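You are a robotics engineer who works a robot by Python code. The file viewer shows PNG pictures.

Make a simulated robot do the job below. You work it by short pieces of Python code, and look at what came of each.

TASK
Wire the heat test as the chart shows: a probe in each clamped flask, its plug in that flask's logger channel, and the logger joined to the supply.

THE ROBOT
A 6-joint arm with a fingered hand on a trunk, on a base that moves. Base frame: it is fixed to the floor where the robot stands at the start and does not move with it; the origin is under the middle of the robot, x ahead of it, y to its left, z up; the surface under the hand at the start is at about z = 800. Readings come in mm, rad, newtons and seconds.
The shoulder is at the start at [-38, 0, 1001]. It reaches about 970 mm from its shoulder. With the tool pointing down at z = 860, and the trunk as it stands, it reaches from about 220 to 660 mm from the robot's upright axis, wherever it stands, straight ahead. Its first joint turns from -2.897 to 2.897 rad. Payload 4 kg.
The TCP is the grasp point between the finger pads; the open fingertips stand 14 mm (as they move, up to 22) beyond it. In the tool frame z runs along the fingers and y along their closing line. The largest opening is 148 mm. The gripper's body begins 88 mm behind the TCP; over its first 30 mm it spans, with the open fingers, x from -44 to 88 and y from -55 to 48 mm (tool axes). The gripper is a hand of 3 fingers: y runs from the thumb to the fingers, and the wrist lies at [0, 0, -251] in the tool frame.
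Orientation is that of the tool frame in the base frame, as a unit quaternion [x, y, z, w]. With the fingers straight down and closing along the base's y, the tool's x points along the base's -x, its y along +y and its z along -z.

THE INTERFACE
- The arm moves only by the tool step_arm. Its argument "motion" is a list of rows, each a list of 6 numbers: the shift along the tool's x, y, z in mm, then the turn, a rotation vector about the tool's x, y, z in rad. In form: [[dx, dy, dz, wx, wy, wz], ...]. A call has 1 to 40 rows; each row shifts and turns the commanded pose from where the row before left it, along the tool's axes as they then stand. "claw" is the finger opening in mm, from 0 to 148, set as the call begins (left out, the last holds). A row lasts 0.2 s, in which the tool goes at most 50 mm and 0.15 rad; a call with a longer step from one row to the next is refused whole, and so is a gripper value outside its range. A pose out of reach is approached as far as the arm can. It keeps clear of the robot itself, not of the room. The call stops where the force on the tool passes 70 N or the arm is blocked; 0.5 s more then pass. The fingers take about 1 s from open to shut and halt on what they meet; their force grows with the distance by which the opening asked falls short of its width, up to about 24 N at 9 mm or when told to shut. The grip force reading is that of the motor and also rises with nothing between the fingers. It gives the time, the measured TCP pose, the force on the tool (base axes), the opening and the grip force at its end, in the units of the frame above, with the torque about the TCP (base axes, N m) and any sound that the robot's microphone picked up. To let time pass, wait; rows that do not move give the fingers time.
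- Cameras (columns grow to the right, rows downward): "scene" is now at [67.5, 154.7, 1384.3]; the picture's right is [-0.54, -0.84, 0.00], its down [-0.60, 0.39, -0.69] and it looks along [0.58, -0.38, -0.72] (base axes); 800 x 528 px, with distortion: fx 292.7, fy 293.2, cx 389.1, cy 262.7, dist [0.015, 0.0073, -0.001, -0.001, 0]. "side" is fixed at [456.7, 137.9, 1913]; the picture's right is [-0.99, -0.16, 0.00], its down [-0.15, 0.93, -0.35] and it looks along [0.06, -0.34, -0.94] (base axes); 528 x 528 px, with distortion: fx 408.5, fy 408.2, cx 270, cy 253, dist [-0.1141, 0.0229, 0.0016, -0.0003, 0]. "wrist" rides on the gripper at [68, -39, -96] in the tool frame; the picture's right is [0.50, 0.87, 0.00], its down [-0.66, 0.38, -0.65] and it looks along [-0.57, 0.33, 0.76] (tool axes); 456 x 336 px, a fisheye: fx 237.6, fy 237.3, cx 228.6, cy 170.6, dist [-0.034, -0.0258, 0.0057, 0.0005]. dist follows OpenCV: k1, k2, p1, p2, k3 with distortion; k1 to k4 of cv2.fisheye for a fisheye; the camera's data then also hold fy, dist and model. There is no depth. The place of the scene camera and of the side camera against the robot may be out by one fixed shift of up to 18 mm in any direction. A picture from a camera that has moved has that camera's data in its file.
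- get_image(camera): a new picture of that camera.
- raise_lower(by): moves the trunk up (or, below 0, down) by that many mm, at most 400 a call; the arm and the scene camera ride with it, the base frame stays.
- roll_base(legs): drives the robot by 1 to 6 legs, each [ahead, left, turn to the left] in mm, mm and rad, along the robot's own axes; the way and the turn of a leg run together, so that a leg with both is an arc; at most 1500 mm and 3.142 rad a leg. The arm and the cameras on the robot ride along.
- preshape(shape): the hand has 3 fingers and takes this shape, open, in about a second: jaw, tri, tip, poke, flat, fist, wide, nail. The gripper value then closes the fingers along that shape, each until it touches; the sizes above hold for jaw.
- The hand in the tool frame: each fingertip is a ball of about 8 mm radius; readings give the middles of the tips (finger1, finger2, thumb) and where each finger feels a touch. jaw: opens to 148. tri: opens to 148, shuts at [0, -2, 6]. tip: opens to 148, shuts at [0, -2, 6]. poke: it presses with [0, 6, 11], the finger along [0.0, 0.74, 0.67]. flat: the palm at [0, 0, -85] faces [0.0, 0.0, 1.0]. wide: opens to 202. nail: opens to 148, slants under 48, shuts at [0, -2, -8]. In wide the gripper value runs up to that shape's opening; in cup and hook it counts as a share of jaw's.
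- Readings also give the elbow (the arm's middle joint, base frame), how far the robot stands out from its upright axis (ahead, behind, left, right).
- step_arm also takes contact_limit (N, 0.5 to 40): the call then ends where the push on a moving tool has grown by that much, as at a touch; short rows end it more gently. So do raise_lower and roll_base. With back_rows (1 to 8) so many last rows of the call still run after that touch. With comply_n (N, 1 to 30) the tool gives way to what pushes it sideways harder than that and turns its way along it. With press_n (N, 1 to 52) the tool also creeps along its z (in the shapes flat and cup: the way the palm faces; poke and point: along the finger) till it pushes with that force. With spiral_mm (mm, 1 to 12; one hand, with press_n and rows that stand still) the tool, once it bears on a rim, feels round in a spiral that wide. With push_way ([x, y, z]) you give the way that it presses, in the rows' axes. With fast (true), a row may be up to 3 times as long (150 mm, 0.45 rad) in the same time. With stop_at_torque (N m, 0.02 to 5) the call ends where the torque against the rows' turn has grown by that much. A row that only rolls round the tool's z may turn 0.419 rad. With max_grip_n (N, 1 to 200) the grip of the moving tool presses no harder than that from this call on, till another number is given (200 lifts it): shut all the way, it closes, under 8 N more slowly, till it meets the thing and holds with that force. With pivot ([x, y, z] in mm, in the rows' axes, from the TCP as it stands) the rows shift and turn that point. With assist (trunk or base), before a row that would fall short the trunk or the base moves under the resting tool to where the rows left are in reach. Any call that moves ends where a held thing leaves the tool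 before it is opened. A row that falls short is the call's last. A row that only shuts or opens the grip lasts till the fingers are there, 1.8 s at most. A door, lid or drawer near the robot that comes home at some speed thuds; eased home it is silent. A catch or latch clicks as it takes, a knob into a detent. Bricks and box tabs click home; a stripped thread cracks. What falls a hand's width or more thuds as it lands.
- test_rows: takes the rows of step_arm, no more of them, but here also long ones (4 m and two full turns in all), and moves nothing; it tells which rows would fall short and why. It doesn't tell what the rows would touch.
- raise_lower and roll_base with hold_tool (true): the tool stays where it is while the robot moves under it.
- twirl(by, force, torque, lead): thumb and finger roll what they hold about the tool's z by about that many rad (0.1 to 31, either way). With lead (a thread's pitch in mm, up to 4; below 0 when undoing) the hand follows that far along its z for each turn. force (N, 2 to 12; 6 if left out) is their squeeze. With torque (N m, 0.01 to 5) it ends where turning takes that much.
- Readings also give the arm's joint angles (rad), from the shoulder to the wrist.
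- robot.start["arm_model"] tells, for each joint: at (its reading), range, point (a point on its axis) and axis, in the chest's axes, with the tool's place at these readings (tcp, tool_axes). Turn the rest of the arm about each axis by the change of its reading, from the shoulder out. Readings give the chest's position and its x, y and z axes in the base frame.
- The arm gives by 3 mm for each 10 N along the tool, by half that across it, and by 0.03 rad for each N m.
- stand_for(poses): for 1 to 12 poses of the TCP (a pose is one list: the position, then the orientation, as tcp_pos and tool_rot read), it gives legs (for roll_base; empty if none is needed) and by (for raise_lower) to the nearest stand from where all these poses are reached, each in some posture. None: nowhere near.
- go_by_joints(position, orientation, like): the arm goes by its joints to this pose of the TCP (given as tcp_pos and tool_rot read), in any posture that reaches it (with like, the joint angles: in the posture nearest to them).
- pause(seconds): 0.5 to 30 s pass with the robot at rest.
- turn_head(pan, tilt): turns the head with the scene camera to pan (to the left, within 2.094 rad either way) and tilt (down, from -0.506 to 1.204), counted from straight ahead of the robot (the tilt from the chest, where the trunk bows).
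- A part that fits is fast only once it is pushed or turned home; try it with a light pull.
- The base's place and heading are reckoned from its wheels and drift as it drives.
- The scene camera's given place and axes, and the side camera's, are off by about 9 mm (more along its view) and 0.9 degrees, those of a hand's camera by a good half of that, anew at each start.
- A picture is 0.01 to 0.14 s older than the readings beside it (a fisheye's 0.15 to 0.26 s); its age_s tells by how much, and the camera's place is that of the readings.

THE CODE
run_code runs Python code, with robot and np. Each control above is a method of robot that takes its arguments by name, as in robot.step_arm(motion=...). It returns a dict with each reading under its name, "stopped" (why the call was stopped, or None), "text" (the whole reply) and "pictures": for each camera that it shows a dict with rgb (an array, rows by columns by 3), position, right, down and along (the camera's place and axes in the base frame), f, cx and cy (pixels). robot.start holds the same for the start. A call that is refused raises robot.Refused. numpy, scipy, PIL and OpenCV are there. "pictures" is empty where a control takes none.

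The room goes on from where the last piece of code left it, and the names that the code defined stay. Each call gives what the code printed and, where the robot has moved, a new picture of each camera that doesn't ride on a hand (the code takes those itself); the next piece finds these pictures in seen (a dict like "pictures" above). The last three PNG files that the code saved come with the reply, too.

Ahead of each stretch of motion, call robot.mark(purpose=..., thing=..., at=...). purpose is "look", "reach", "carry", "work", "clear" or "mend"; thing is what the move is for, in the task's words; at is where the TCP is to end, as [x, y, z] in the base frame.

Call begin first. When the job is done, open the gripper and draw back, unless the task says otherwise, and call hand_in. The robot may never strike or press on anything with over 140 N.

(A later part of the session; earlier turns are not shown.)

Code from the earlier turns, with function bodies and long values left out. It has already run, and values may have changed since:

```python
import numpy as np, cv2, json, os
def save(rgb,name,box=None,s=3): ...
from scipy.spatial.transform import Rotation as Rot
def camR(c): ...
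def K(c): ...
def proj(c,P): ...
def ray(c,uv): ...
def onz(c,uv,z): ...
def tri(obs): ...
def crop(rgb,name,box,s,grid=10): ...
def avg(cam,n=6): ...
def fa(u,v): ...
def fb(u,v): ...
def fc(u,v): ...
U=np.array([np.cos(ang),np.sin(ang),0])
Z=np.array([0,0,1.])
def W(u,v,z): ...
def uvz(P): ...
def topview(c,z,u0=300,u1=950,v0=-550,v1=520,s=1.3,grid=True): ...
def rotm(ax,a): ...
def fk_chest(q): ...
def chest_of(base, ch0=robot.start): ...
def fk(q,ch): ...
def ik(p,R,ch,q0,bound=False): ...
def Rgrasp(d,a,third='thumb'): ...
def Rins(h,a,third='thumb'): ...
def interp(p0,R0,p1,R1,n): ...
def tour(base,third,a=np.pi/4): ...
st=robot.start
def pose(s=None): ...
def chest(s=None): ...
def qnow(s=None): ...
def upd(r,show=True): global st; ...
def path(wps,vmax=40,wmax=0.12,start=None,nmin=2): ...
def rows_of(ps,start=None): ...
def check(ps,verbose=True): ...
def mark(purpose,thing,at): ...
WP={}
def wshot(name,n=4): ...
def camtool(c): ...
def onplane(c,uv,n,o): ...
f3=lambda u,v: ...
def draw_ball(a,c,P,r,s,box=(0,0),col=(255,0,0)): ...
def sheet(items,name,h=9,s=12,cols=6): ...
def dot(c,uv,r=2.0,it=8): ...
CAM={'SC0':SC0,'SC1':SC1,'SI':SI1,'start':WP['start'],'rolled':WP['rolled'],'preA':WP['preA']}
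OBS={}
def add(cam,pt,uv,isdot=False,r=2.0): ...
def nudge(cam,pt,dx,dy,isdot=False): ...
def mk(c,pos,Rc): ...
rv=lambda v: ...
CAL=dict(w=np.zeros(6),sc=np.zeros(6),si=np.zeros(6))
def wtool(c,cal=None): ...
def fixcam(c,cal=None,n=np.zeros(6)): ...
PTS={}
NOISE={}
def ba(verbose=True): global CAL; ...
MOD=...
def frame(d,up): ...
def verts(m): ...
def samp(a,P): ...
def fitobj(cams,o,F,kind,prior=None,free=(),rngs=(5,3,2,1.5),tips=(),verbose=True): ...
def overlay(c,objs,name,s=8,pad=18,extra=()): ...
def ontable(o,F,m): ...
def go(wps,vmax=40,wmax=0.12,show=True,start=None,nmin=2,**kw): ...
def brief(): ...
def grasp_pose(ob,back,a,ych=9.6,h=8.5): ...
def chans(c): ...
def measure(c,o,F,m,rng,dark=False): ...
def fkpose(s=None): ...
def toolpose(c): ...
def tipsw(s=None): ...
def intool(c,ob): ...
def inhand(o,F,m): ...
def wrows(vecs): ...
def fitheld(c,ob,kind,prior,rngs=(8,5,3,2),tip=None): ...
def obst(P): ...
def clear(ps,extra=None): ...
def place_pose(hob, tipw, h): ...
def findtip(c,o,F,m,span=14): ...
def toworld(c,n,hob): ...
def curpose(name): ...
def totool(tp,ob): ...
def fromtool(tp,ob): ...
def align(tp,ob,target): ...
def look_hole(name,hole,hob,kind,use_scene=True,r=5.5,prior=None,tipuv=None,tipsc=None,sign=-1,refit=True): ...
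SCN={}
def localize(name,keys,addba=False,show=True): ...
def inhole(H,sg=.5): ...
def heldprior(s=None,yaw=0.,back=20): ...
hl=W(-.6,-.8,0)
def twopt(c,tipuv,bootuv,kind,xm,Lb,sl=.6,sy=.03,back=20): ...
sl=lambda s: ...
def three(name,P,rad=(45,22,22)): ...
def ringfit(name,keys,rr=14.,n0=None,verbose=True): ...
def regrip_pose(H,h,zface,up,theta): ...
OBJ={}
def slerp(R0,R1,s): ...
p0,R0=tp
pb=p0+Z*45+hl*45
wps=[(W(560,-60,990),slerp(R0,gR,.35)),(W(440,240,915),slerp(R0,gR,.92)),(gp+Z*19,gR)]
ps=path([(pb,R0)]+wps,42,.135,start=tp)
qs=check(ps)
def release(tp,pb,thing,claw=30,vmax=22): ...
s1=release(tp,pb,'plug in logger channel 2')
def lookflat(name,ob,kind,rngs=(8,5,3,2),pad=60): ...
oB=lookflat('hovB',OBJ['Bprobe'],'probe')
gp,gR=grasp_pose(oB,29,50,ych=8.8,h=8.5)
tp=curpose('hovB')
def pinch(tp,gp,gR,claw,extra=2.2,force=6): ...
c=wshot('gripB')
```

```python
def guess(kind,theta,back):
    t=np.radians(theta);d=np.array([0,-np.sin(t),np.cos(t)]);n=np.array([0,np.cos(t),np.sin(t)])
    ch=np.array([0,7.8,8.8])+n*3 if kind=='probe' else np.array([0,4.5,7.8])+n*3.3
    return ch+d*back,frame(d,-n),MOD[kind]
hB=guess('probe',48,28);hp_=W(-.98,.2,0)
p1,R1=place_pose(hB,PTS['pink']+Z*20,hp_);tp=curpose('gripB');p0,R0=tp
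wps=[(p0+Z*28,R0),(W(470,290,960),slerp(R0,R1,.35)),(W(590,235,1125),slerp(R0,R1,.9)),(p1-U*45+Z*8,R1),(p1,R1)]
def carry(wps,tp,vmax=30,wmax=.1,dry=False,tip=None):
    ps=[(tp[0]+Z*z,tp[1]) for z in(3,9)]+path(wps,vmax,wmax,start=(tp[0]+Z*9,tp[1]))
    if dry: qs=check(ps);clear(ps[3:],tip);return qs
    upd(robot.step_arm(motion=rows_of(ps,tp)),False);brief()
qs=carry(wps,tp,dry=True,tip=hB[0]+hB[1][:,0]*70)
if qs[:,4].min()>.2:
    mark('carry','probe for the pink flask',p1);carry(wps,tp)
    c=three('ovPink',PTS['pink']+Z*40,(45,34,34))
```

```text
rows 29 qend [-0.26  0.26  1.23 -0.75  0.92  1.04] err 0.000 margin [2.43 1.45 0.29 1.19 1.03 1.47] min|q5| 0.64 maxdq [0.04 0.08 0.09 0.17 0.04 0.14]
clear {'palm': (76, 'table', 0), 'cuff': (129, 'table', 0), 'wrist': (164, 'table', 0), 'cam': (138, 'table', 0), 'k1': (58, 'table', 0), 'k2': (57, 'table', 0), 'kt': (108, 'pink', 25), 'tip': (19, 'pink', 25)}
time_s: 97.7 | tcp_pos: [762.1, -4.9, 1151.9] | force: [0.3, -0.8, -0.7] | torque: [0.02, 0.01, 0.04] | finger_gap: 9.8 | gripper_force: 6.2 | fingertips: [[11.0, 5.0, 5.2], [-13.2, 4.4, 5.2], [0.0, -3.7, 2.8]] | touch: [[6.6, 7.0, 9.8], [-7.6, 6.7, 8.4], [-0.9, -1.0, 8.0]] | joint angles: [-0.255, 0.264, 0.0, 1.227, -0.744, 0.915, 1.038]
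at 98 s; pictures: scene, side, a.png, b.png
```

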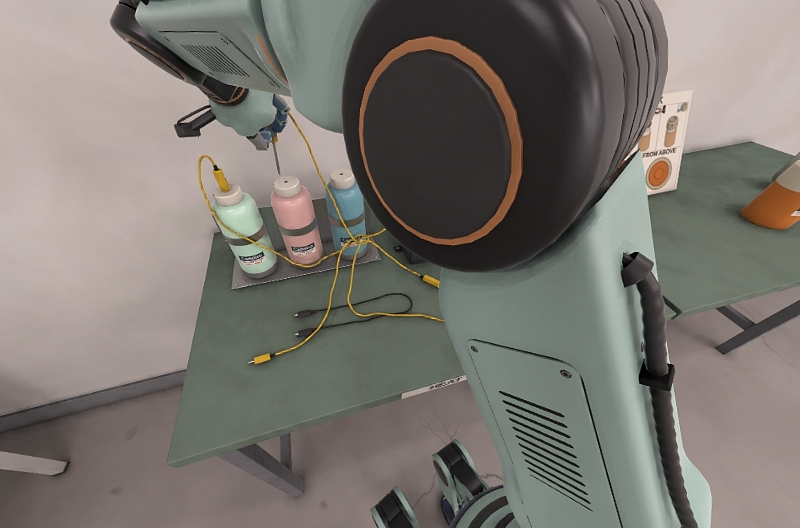

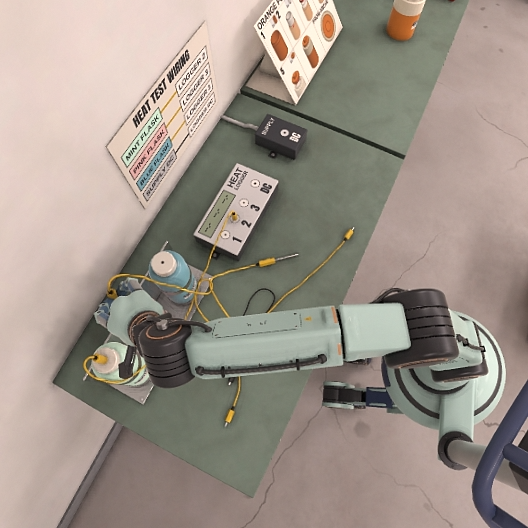

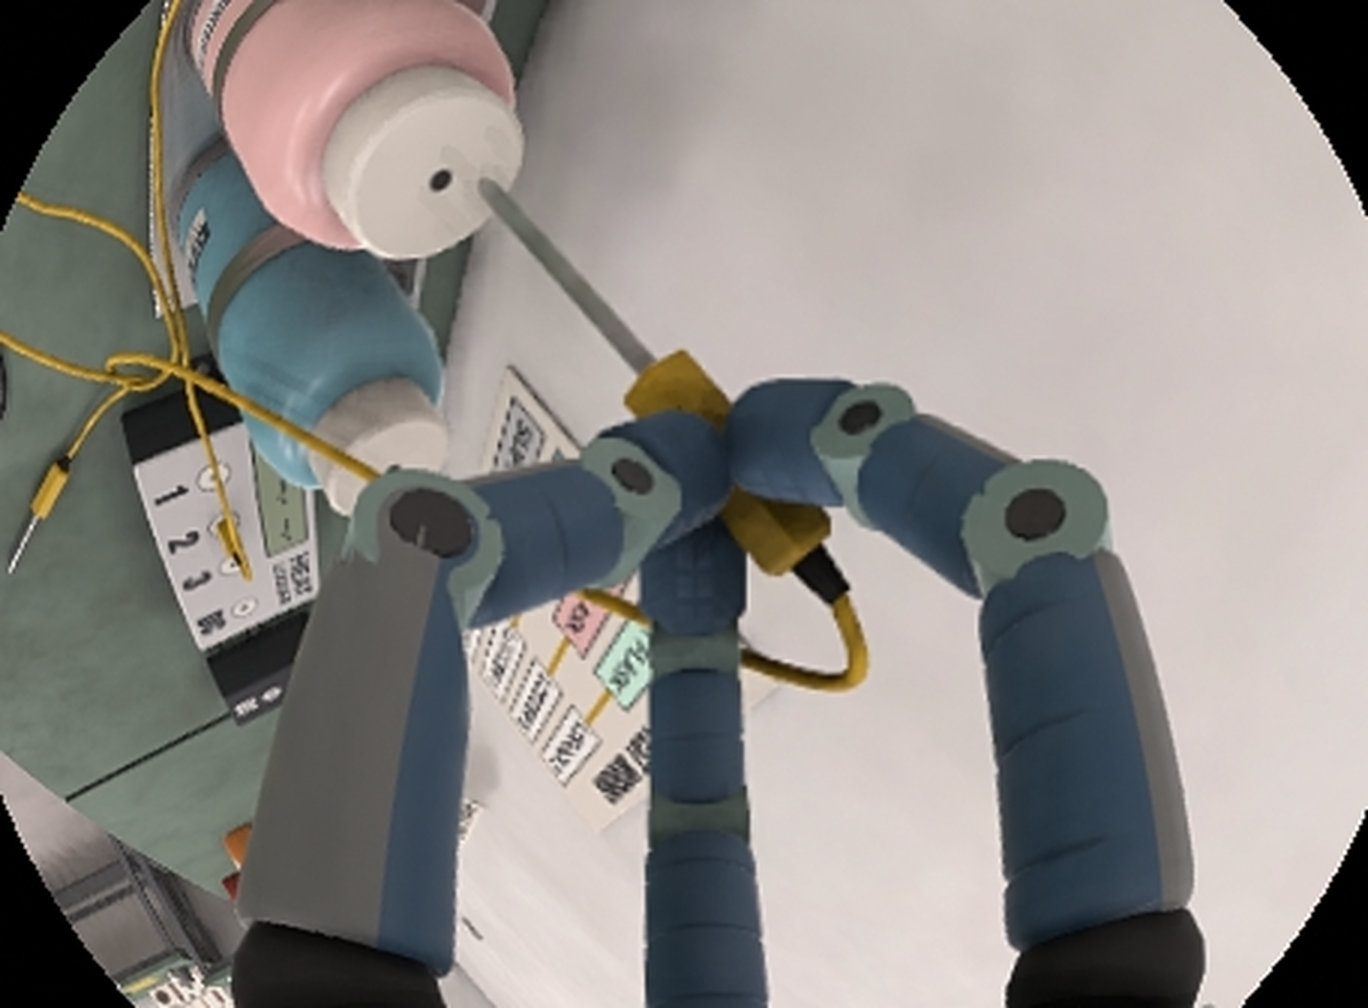

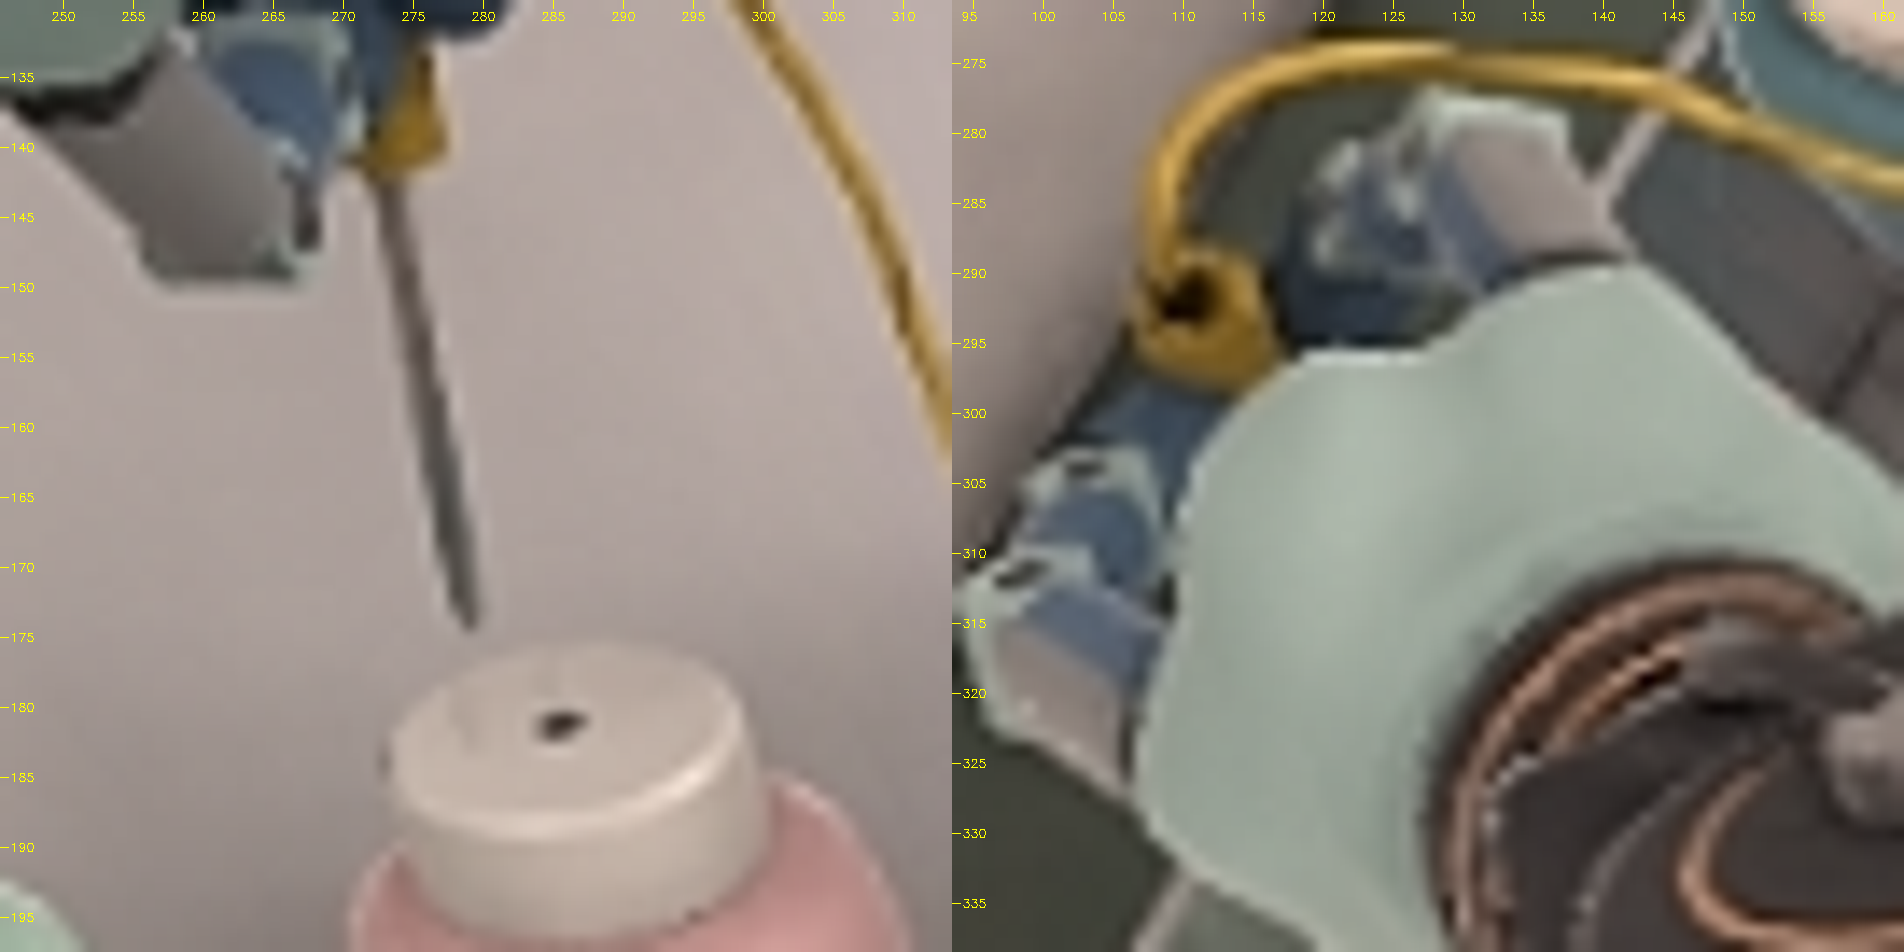

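```python
def probe_pose(name,hole,keys,hob,tw,ts):
    tp=localize(name,keys);cw=fixcam(WP[name],None,NOISE[name]);cw['pinsign']=-1
    cs=fixcam(SCN[name]);cs['pinsign']=-1
    uv=proj(cs,PTS[hole])[0];e=dot(cs,uv)-uv;print('scene hole res',e)
    if np.abs(e).max()<1: cs['cx']+=e[0];cs['cy']+=e[1]
    tipw,r=tri([(cw,tw),(cs,ts)]);ob=fromtool(tp,hob);d=tipw-(ob[0]-ob[1][:,0]*28);d/=np.linalg.norm(d)
    T=np.array(st['fingertips']);xm=(T[0,0]+T[1,0])/2
    pr=lambda o,F,m:[((tp[1].T@(o-F[:,0]*28-tp[0]))[0]-xm)/1.]
    ob=fitobj([cw,cs],tipw-d*69.6,frame(d,ob[1][:,2]),'probe',pr,rngs=(5,3,2),tips=[(cw,tw,.5),(cs,ts,.5)])
    print('tip-hole',uvz(ob[0]+ob[1][:,0]*69.6-PTS[hole]),'tri',uvz(tipw-PTS[hole]),r,'d',uvz(ob[1][:,0]))
    h=totool(tp,ob);print('in tool',h[0],h[1][:,0])
    overlay(cw,[ob],'a.png',extra=[PTS[hole]]);overlay(cs,[ob],'b.png',s=10,extra=[PTS[hole]])
    return tp,ob,h
tp,ob,hB=probe_pose('ovPink','pink',['pink'],hB,f3(479,177),(279.1,174.7))
```

```text
loc [ 0.57  0.53 -0.16  0.08 -0.08  0.01] res [ 0.  -0.1]
scene hole res [-0.03  0.01]
probe n [63, 12] rms 1.43 o [ 775.67   -9.89 1124.82] d [ -0.4   9.2 -99.6] up [-0.92  0.39  0.04] {}
tip-hole [-0.21  8.74 19.23] tri [ 0.54  9.1  16.4 ] [array([0.1, 0.2]), array([-0. ,  0.1])] d [-0.03  0.09 -1.  ]
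in tool [  0.97 -10.52  27.61] [ 0.07 -0.77  0.63]
at 98 s; pictures: a.png, b.png
```

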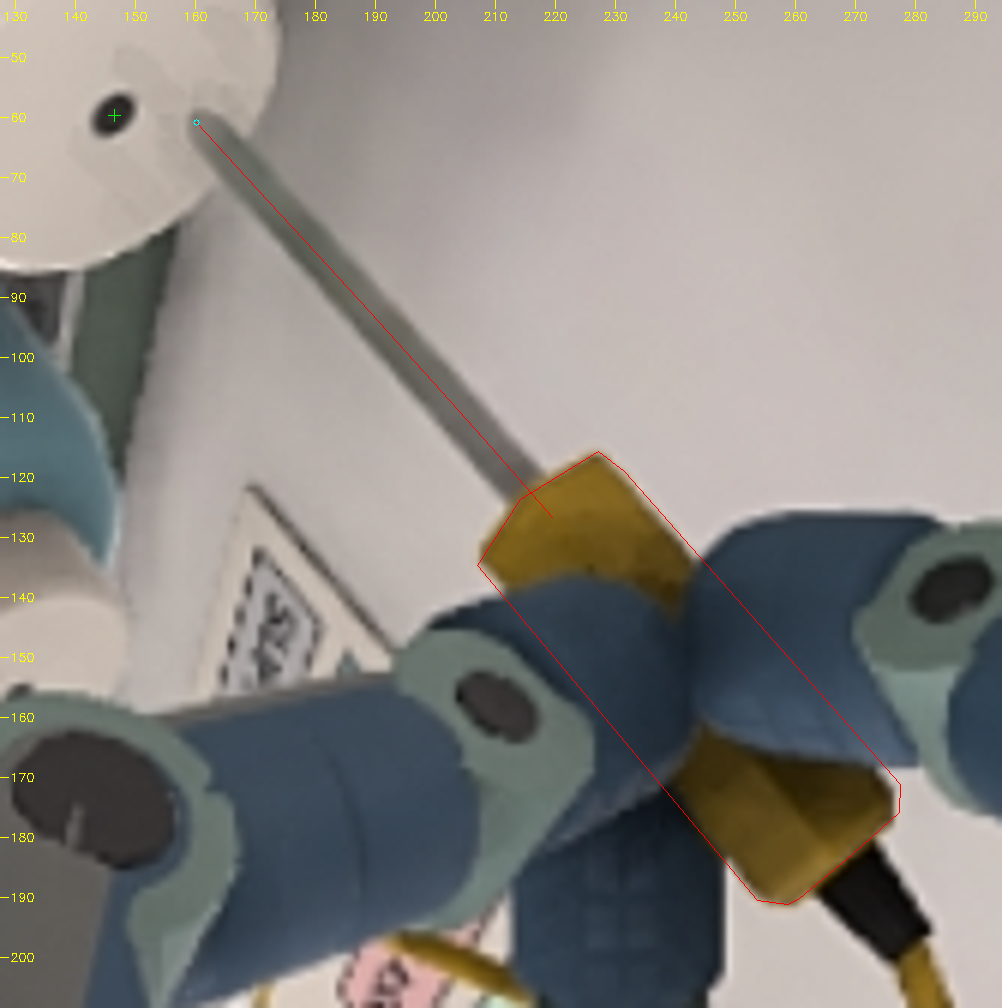

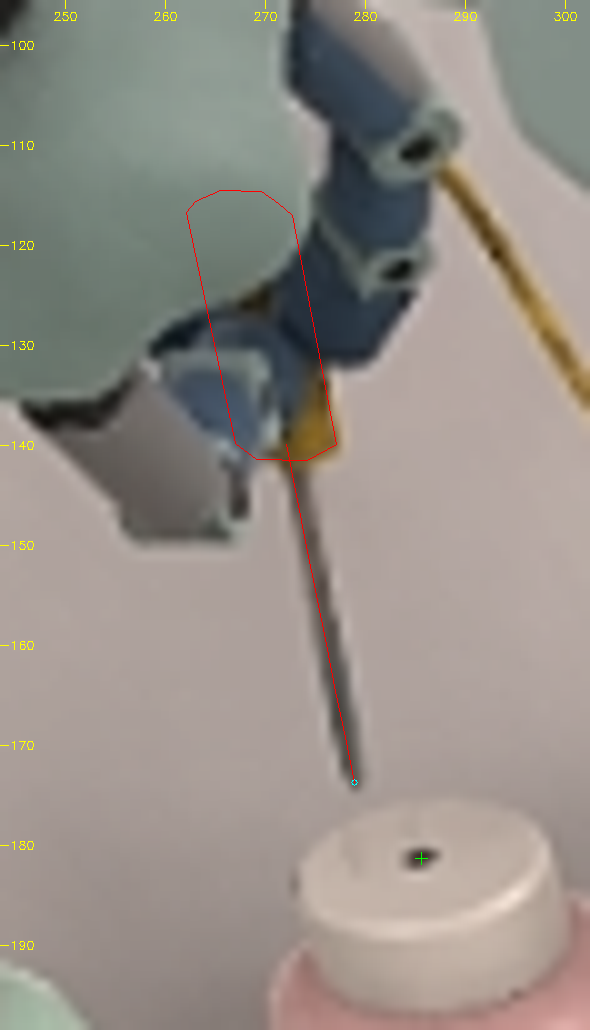

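```python
def line_meas(c,p0,p1,sign=-1,w=1.2,n=12):
    lin=c['rgb'].astype(np.float32).mean(2)*sign;p0=np.array(p0,float);p1=np.array(p1,float);e=(p1-p0)/np.linalg.norm(p1-p0);nn=np.array([e[1],-e[0]]);out=[]
    ts=np.arange(-w*2-2,w*2+2.01,.2)
    for s in np.linspace(0,1,n):
        p=p0+(p1-p0)*s;g=np.mean([samp(lin,p+e*k+np.outer(ts,nn)) for k in(-1,0,1)],0);g=g-np.interp(ts,ts[[0,-1]],[g[:3].mean(),g[-3:].mean()]);wv=np.clip(g-.35*g.max(),0,None)
        if g.max()>12:out.append(p+nn*(wv@ts)/wv.sum())
    return np.array(out)
def plane_of(c,P):
    r=np.array([ray(c,p) for p in P]);return np.linalg.svd(r)[2][-1]
def needle(name,hole,ob,tw):
    cw=fixcam(WP[name],None,NOISE[name]);cs=fixcam(SCN[name]);uv=proj(cs,PTS[hole])[0];e=dot(cs,uv)-uv
    if np.abs(e).max()<.7: cs['cx']+=e[0];cs['cy']+=e[1]
    A,B=ob[0]+ob[1][:,0]*10,ob[0]+ob[1][:,0]*58
    Pw=line_meas(cw,*proj(cw,[A,B]),w=4);Ps=line_meas(cs,*proj(cs,[A,B]),w=1.2)
    nw,ns=plane_of(cw,Pw),plane_of(cs,Ps);d=np.cross(nw,ns);sep=np.degrees(np.arcsin(np.linalg.norm(d)));d/=np.linalg.norm(d);d*=-np.sign(d[2])
    r=ray(cw,tw);r-=nw*(nw@r);tip=cw['position']+r*((cs['position']-cw['position'])@ns)/(r@ns)
    print('n',len(Pw),len(Ps),'sep %.0f'%sep,'tip-hole',uvz(tip-PTS[hole]),'d',uvz(d)*100)
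    return tip-d*69.6,frame(d,ob[1][:,2]),MOD['probe']
ob=needle('ovPink','pink',ob,f3(480,178));hB=totool(tp,ob);print(hB[0],hB[1][:,0])
```

```text
n 12 12 sep 47 tip-hole [ 0.15  8.87 16.82] d [ -3.22   9.93 -99.45]
[  0.29 -11.96  29.73] [ 0.09 -0.77  0.63]
at 98 s; pictures: none, as the robot has not moved
```

```python
tgt=align(tp,ob,PTS['pink']+Z*5)
go([tgt],vmax=8,wmax=.04,start=tp)
c=wshot('ovPink2');SCN['ovPink2']=avg('scene')
tp=localize('ovPink2',['pink']);ob=fromtool(tp,hB)
cw=fixcam(c,None,NOISE['ovPink2']);cw['pinsign']=-1
ob=needle('ovPink2','pink',ob,proj(cw,ob[0]+ob[1][:,0]*69.6)[0])
overlay(cw,[ob],'a.png',extra=[PTS['pink']]);overlay(fixcam(SCN['ovPink2']),[ob],'b.png',s=10,extra=[PTS['pink']]);
```

```text
time_s: 99.1 | tcp_pos: [758.1, -1.8, 1139.2] | force: [0.2, -0.7, -1.1] | torque: [0.0, -0.03, -0.02] | finger_gap: 8.9 | gripper_force: 6.0 | fingertips: [[11.0, 5.0, 5.2], [-11.8, 4.0, 5.5], [0.0, -3.7, 2.8]] | touch: [[7.5, 6.4, 10.8], [-6.7, 6.7, 8.1], [0.7, -1.2, 7.3]] | joint angles: [-0.293, 0.271, 0.0, 1.281, -0.892, 0.932, 1.112]
  off [-2.41  0.73  0.33] [-0.09  0.38  0.12]
loc [ 1.94 -0.04  1.06 -0.02 -0.28  0.03] res [0.2 0. ]
n 12 12 sep 49 tip-hole [-1.15  1.13  6.64] d [ -1.31   0.18 -99.99]
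at 99 s; pictures: scene, side, a.png, b.png
```

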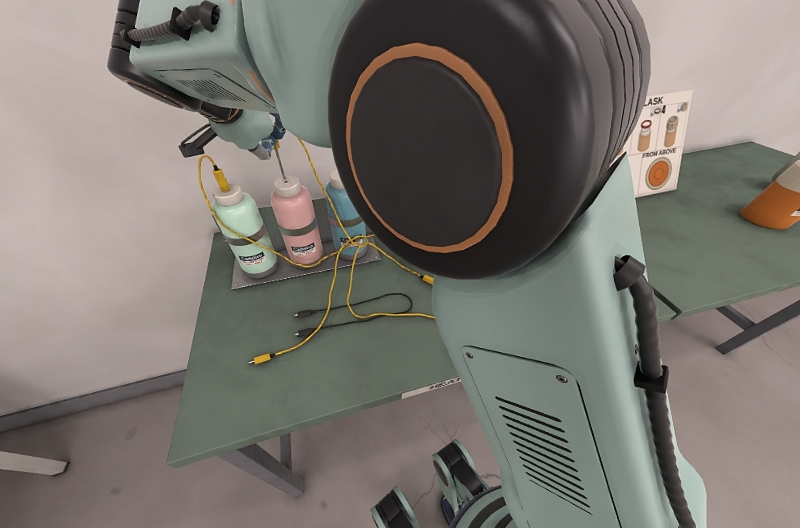

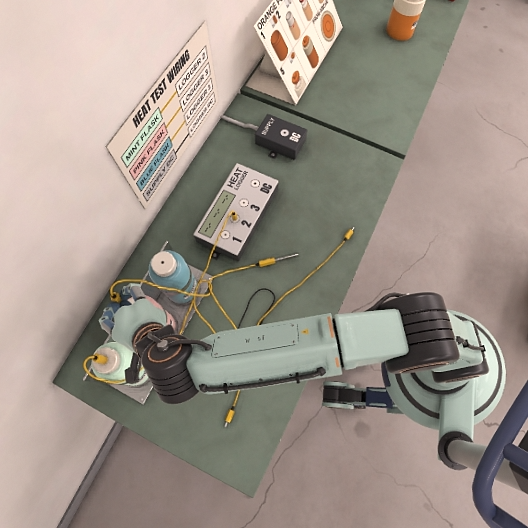

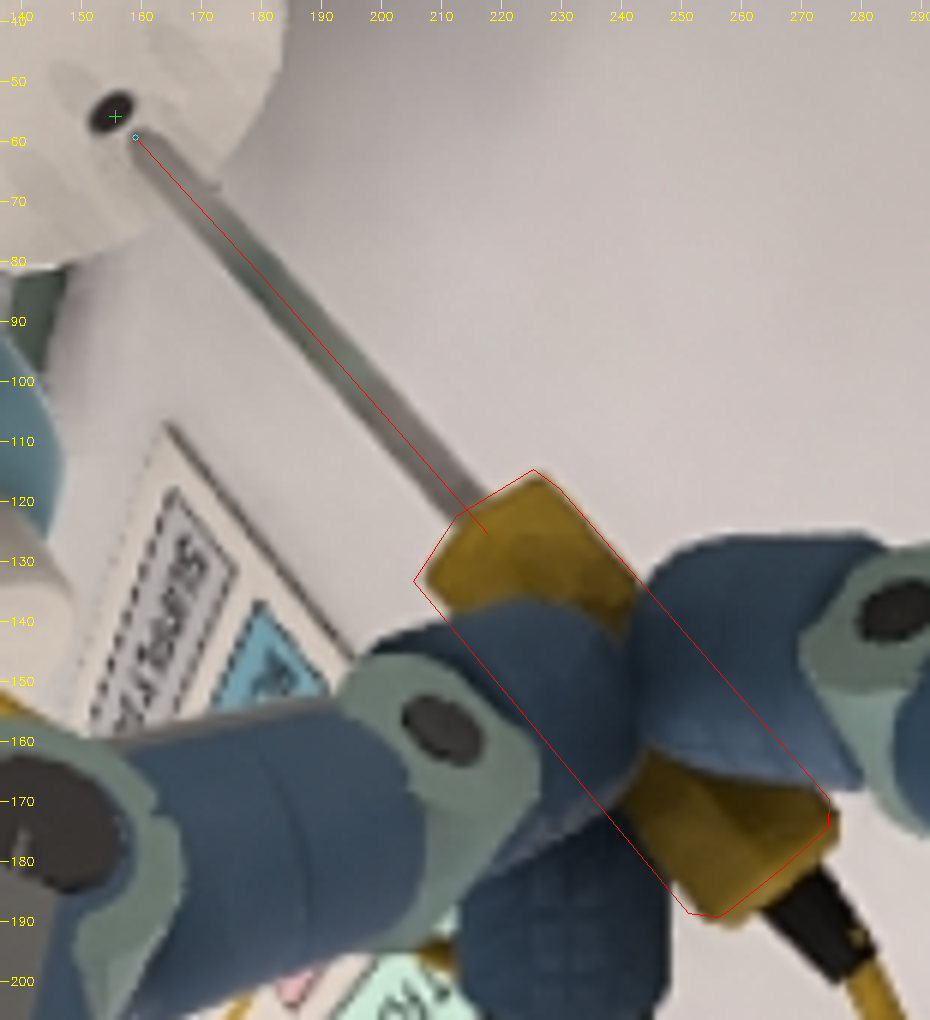

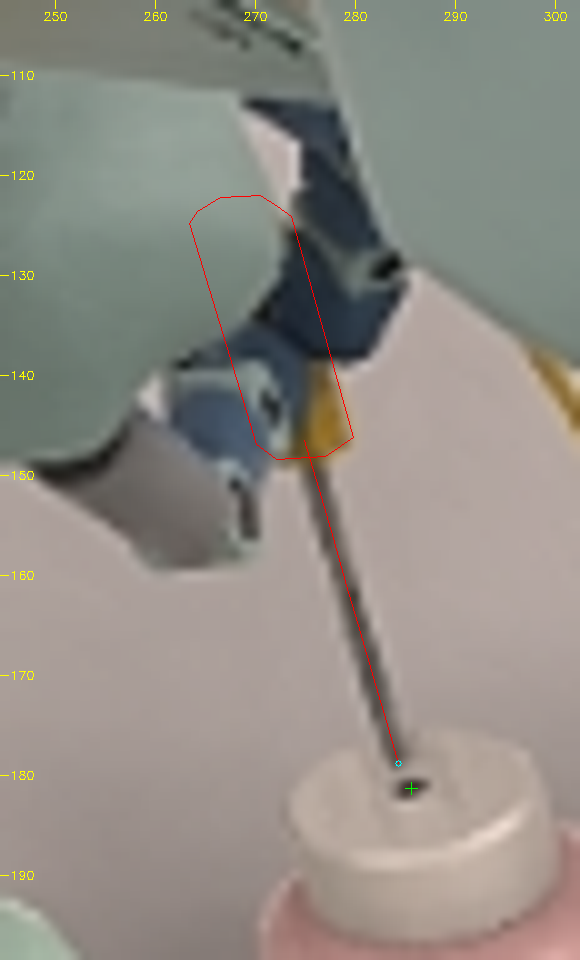

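```python
def probe_in(tp,ob,hole,thing):
    e=ob[0]+ob[1][:,0]*69.6-PTS[hole];cor=np.r_[-e[:2],0]
    mark('work',thing,tp[0]-Z*(e[2]+70))
    rest=e[2]+31-9;n=int(np.ceil(rest/4.5))
    upd(robot.step_arm(motion=wrows([cor-Z*1.5,-Z*2.5,-Z*2.5,-Z*2.5]+[-Z*rest/n]*n),contact_limit=3),False);brief()
probe_in(tp,ob,'pink','probe into the pink flask')
c=wshot('inPink');tp2=curpose('inPink');print(uvz(tp2[0]-tp[0]))
overlay(wtool(c),[totool(tp,ob)],'a.png',pad=50)
pg,Rg=regrip_pose(PTS['pink'],hp_,40.5,28,36)
ps=path([(pg,Rg)],8,.07,start=tp2);check(ps);print(uvz(pg-tp2[0]))
```

```text
time_s: 102.2 | tcp_pos: [758.7, -3.7, 1103.9] | force: [0.4, 0.7, -0.7] | torque: [0.0, 0.02, 0.0] | finger_gap: 9.2 | gripper_force: 6.2 | fingertips: [[12.2, 5.0, 4.6], [-11.8, 4.0, 5.5], [0.7, -5.5, 2.6]] | touch: [[6.6, 7.0, 11.1], [-7.1, 6.4, 8.4], [-0.2, -0.4, 6.9]] | joint angles: [-0.286, 0.284, 0.0, 1.361, -0.948, 0.871, 1.203] | stopped in row 11: the force on the tool changed by as much as was asked; the commanded pose now lies on the row's line, as far along as the tool got
[ -0.33  -1.75 -35.94]
rows 6 qend [-0.19  0.38  1.07 -0.48  1.04  0.82] err 0.000 margin [2.58 1.68 1.03 1.91 0.97 1.8 ] min|q5| 0.87 maxdq [0.02 0.02 0.07 0.11 0.05 0.09]
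[12.11 -3.84  5.26]
at 102 s; pictures: scene, side, a.png
```

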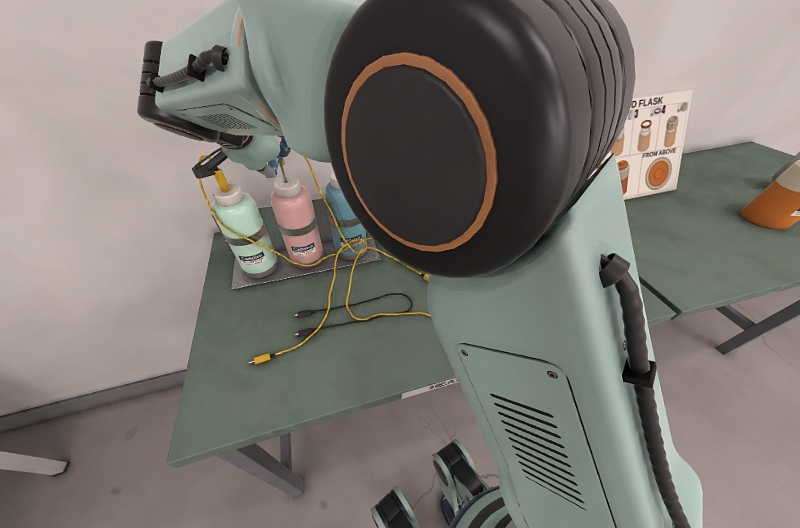

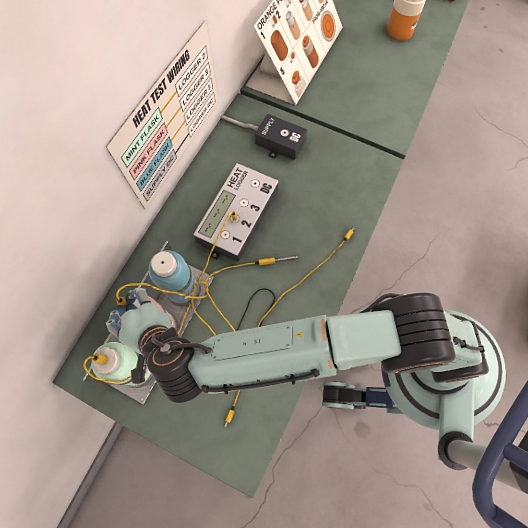

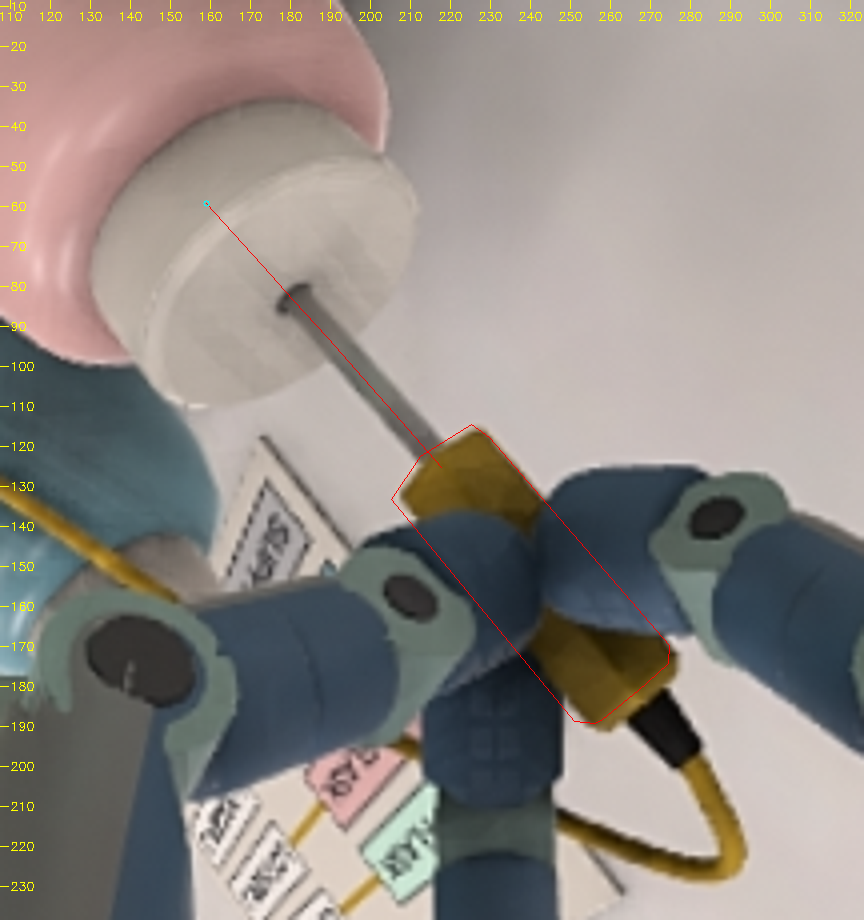

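```python
go([(pg,Rg)],8,.07,start=tp2,claw=32)
c=wshot('rePink');cw=fixcam(c);cw['pinsign']=-1
ob2=fitobj([cw],PTS['pink']+Z*40.5,frame(-Z,hp_),'probe',inhole(PTS['pink'],.7),rngs=(6,4,3,2));print('face above cap',ob2[0][2]-PTS['pink'][2])
overlay(cw,[ob2],'a.png',pad=60)
h=intool(c,ob2);print(h[0]-h[1][:,0]*28,h[1][:,0])
```

```text
time_s: 103.8 | tcp_pos: [770.4, -11.0, 1109.8] | force: [-0.6, 0.4, 0.4] | torque: [-0.03, 0.0, -0.01] | finger_gap: 32.4 | gripper_force: 0.1 | fingertips: [[21.2, 11.4, 5.0], [-19.7, 10.6, 6.0], [0.1, -24.5, 6.2]] | joint angles: [-0.188, 0.379, 0.0, 1.056, -0.485, 1.049, 0.822]
  off [ 0.23 -0.64  0.56] [-0.2   0.08  0.19]
probe n [66] rms 0.97 o [ 773.97  -16.92 1074.03] d [  -0.5    3.  -100. ] up [-0.87  0.5   0.02] {}
face above cap 37.747760950328484
[-4.76  1.12  9.96] [ 0.03 -0.6   0.8 ]
at 104 s; pictures: scene, side, a.png
```

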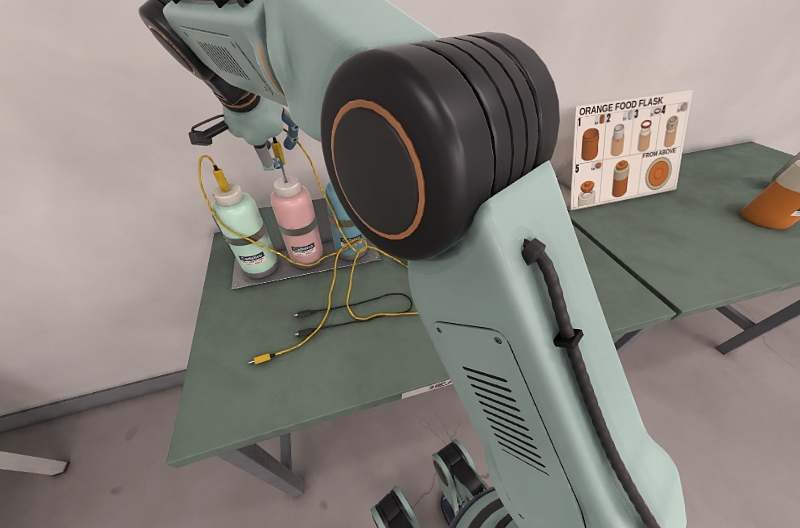

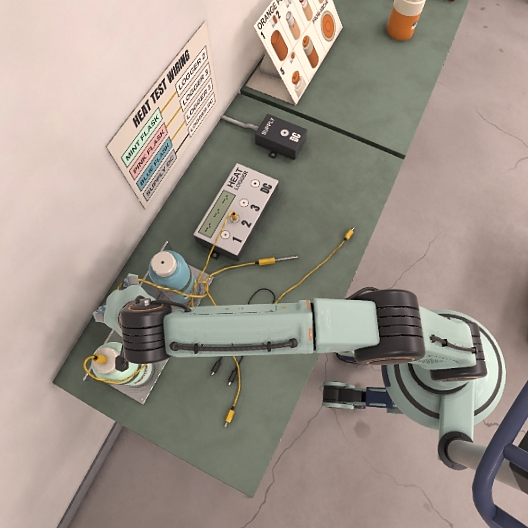

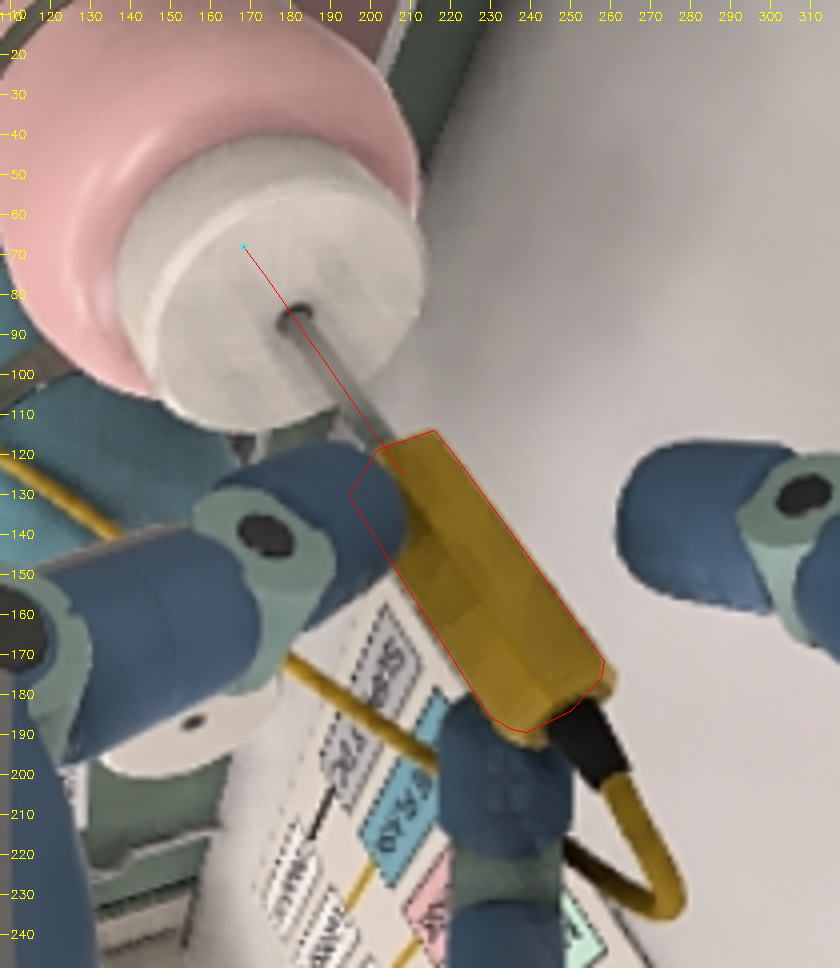

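```python
def probe_home(name):
    upd(robot.step_arm(motion=[[-.5,.4,0,0,0,0]]+[[0]*6]*3,claw=0,max_grip_n=18),False);brief();z0=pose()[0]
    upd(robot.step_arm(motion=wrows([-Z*2,-Z*3]+[-Z*4.5]*7+[-Z*3,-Z*2.5,-Z*2,-Z*2,-Z*2,-Z*1.5]),contact_limit=13),False);brief()
    c=wshot(name);print(toolpose(c)[0]-z0);save(c['rgb'],'a.png',(120,20,340,250),4)
probe_home('homePink')
```

```text
time_s: 105.3 | tcp_pos: [769.7, -11.4, 1109.0] | force: [-1.1, 0.0, -0.1] | mean force: [-0.44, -0.11, 0.61] | torque: [0.11, 0.06, 0.01] | finger_gap: 17.2 | gripper_force: 12.6 | fingertips: [[11.2, 6.8, 6.2], [-10.4, 5.4, 6.2], [0.4, -18.5, 4.5]] | touch: [[6.1, 4.2, 4.0], [-5.9, 4.8, 3.4], [-0.5, -14.5, 8.5]] | joint angles: [-0.188, 0.38, 0.0, 1.051, -0.482, 1.051, 0.817]
time_s: 109.2 | tcp_pos: [768.4, -10.4, 1068.5] | force: [-1.1, 0.7, 3.5] | torque: [0.07, 0.11, 0.0] | finger_gap: 17.8 | gripper_force: 18.2 | fingertips: [[10.5, 6.9, 5.5], [-11.3, 6.6, 5.1], [0.1, -17.4, 4.6]] | touch: [[5.9, 4.4, 4.2], [-6.2, 5.1, 4.2], [-0.1, -13.0, 6.2]] | joint angles: [-0.185, 0.375, 0.0, 1.183, -0.52, 0.934, 0.888] | heard: snap | stopped in row 15: the force on the tool changed by as much as was asked; the commanded pose now lies on the row's line, as far along as the tool got
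[ -1.32   0.76 -40.88]
at 109 s; pictures: scene, side, a.png
```

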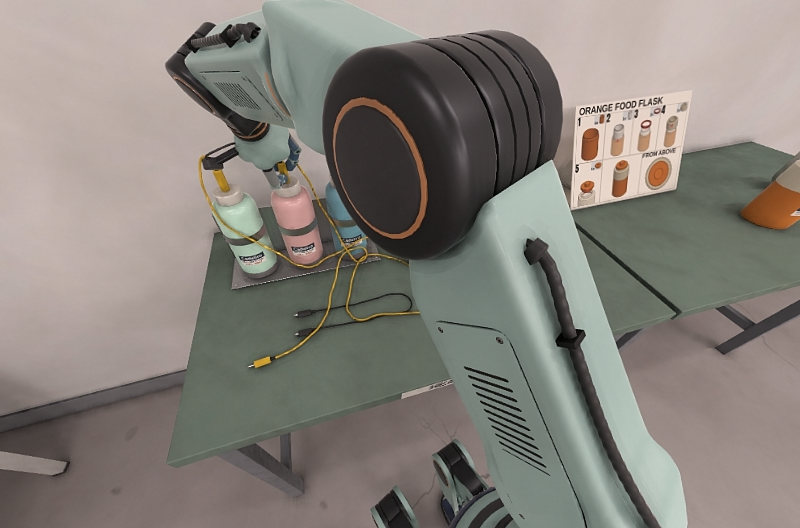

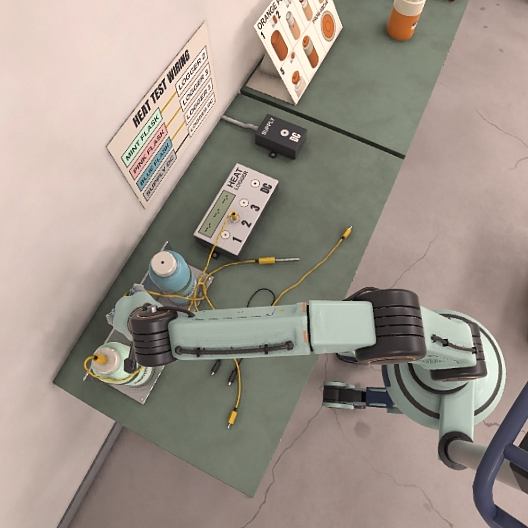

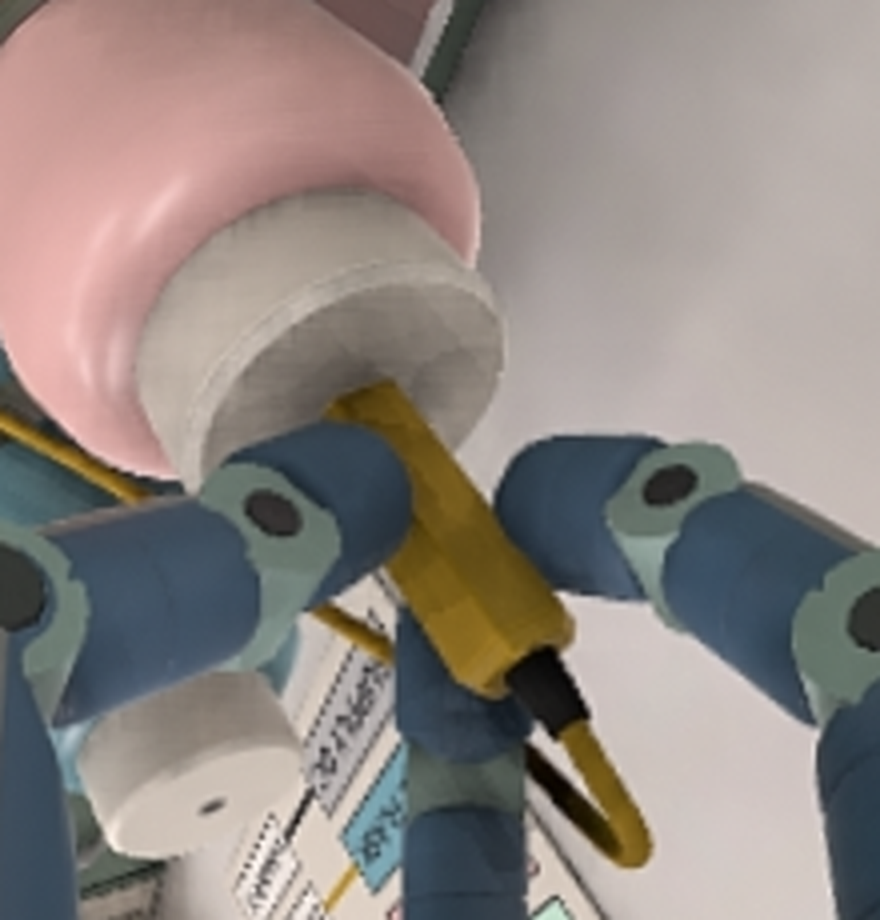

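```python
tp=curpose('homePink');p0,R0=tp
pb=p0+Z*35+W(-.95,.3,0)*70
s1=release(tp,pb,'probe in the pink flask',claw=32)
c=wshot('offPink');save(c['rgb'],'a.png',None,3)
sc=avg('scene');si=avg('side')
crop(sc['rgb'],'b.png',(230,160,450,380),6)
crop(si['rgb'],'c.png',(130,190,370,440),5)
```

```text
time_s: 111.8 | tcp_pos: [712.5, 29.5, 1102.0] | force: [-0.2, 0.1, -0.1] | torque: [0.01, -0.03, 0.02] | finger_gap: 31.0 | gripper_force: 0.2 | fingertips: [[21.8, 11.8, 6.5], [-21.0, 11.7, 5.8], [0.0, -24.2, 5.6]] | joint angles: [-0.295, 0.227, 0.0, 1.332, -0.59, 0.99, 1.005]
at 112 s; pictures: scene, side, a.png, b.png, c.png
```

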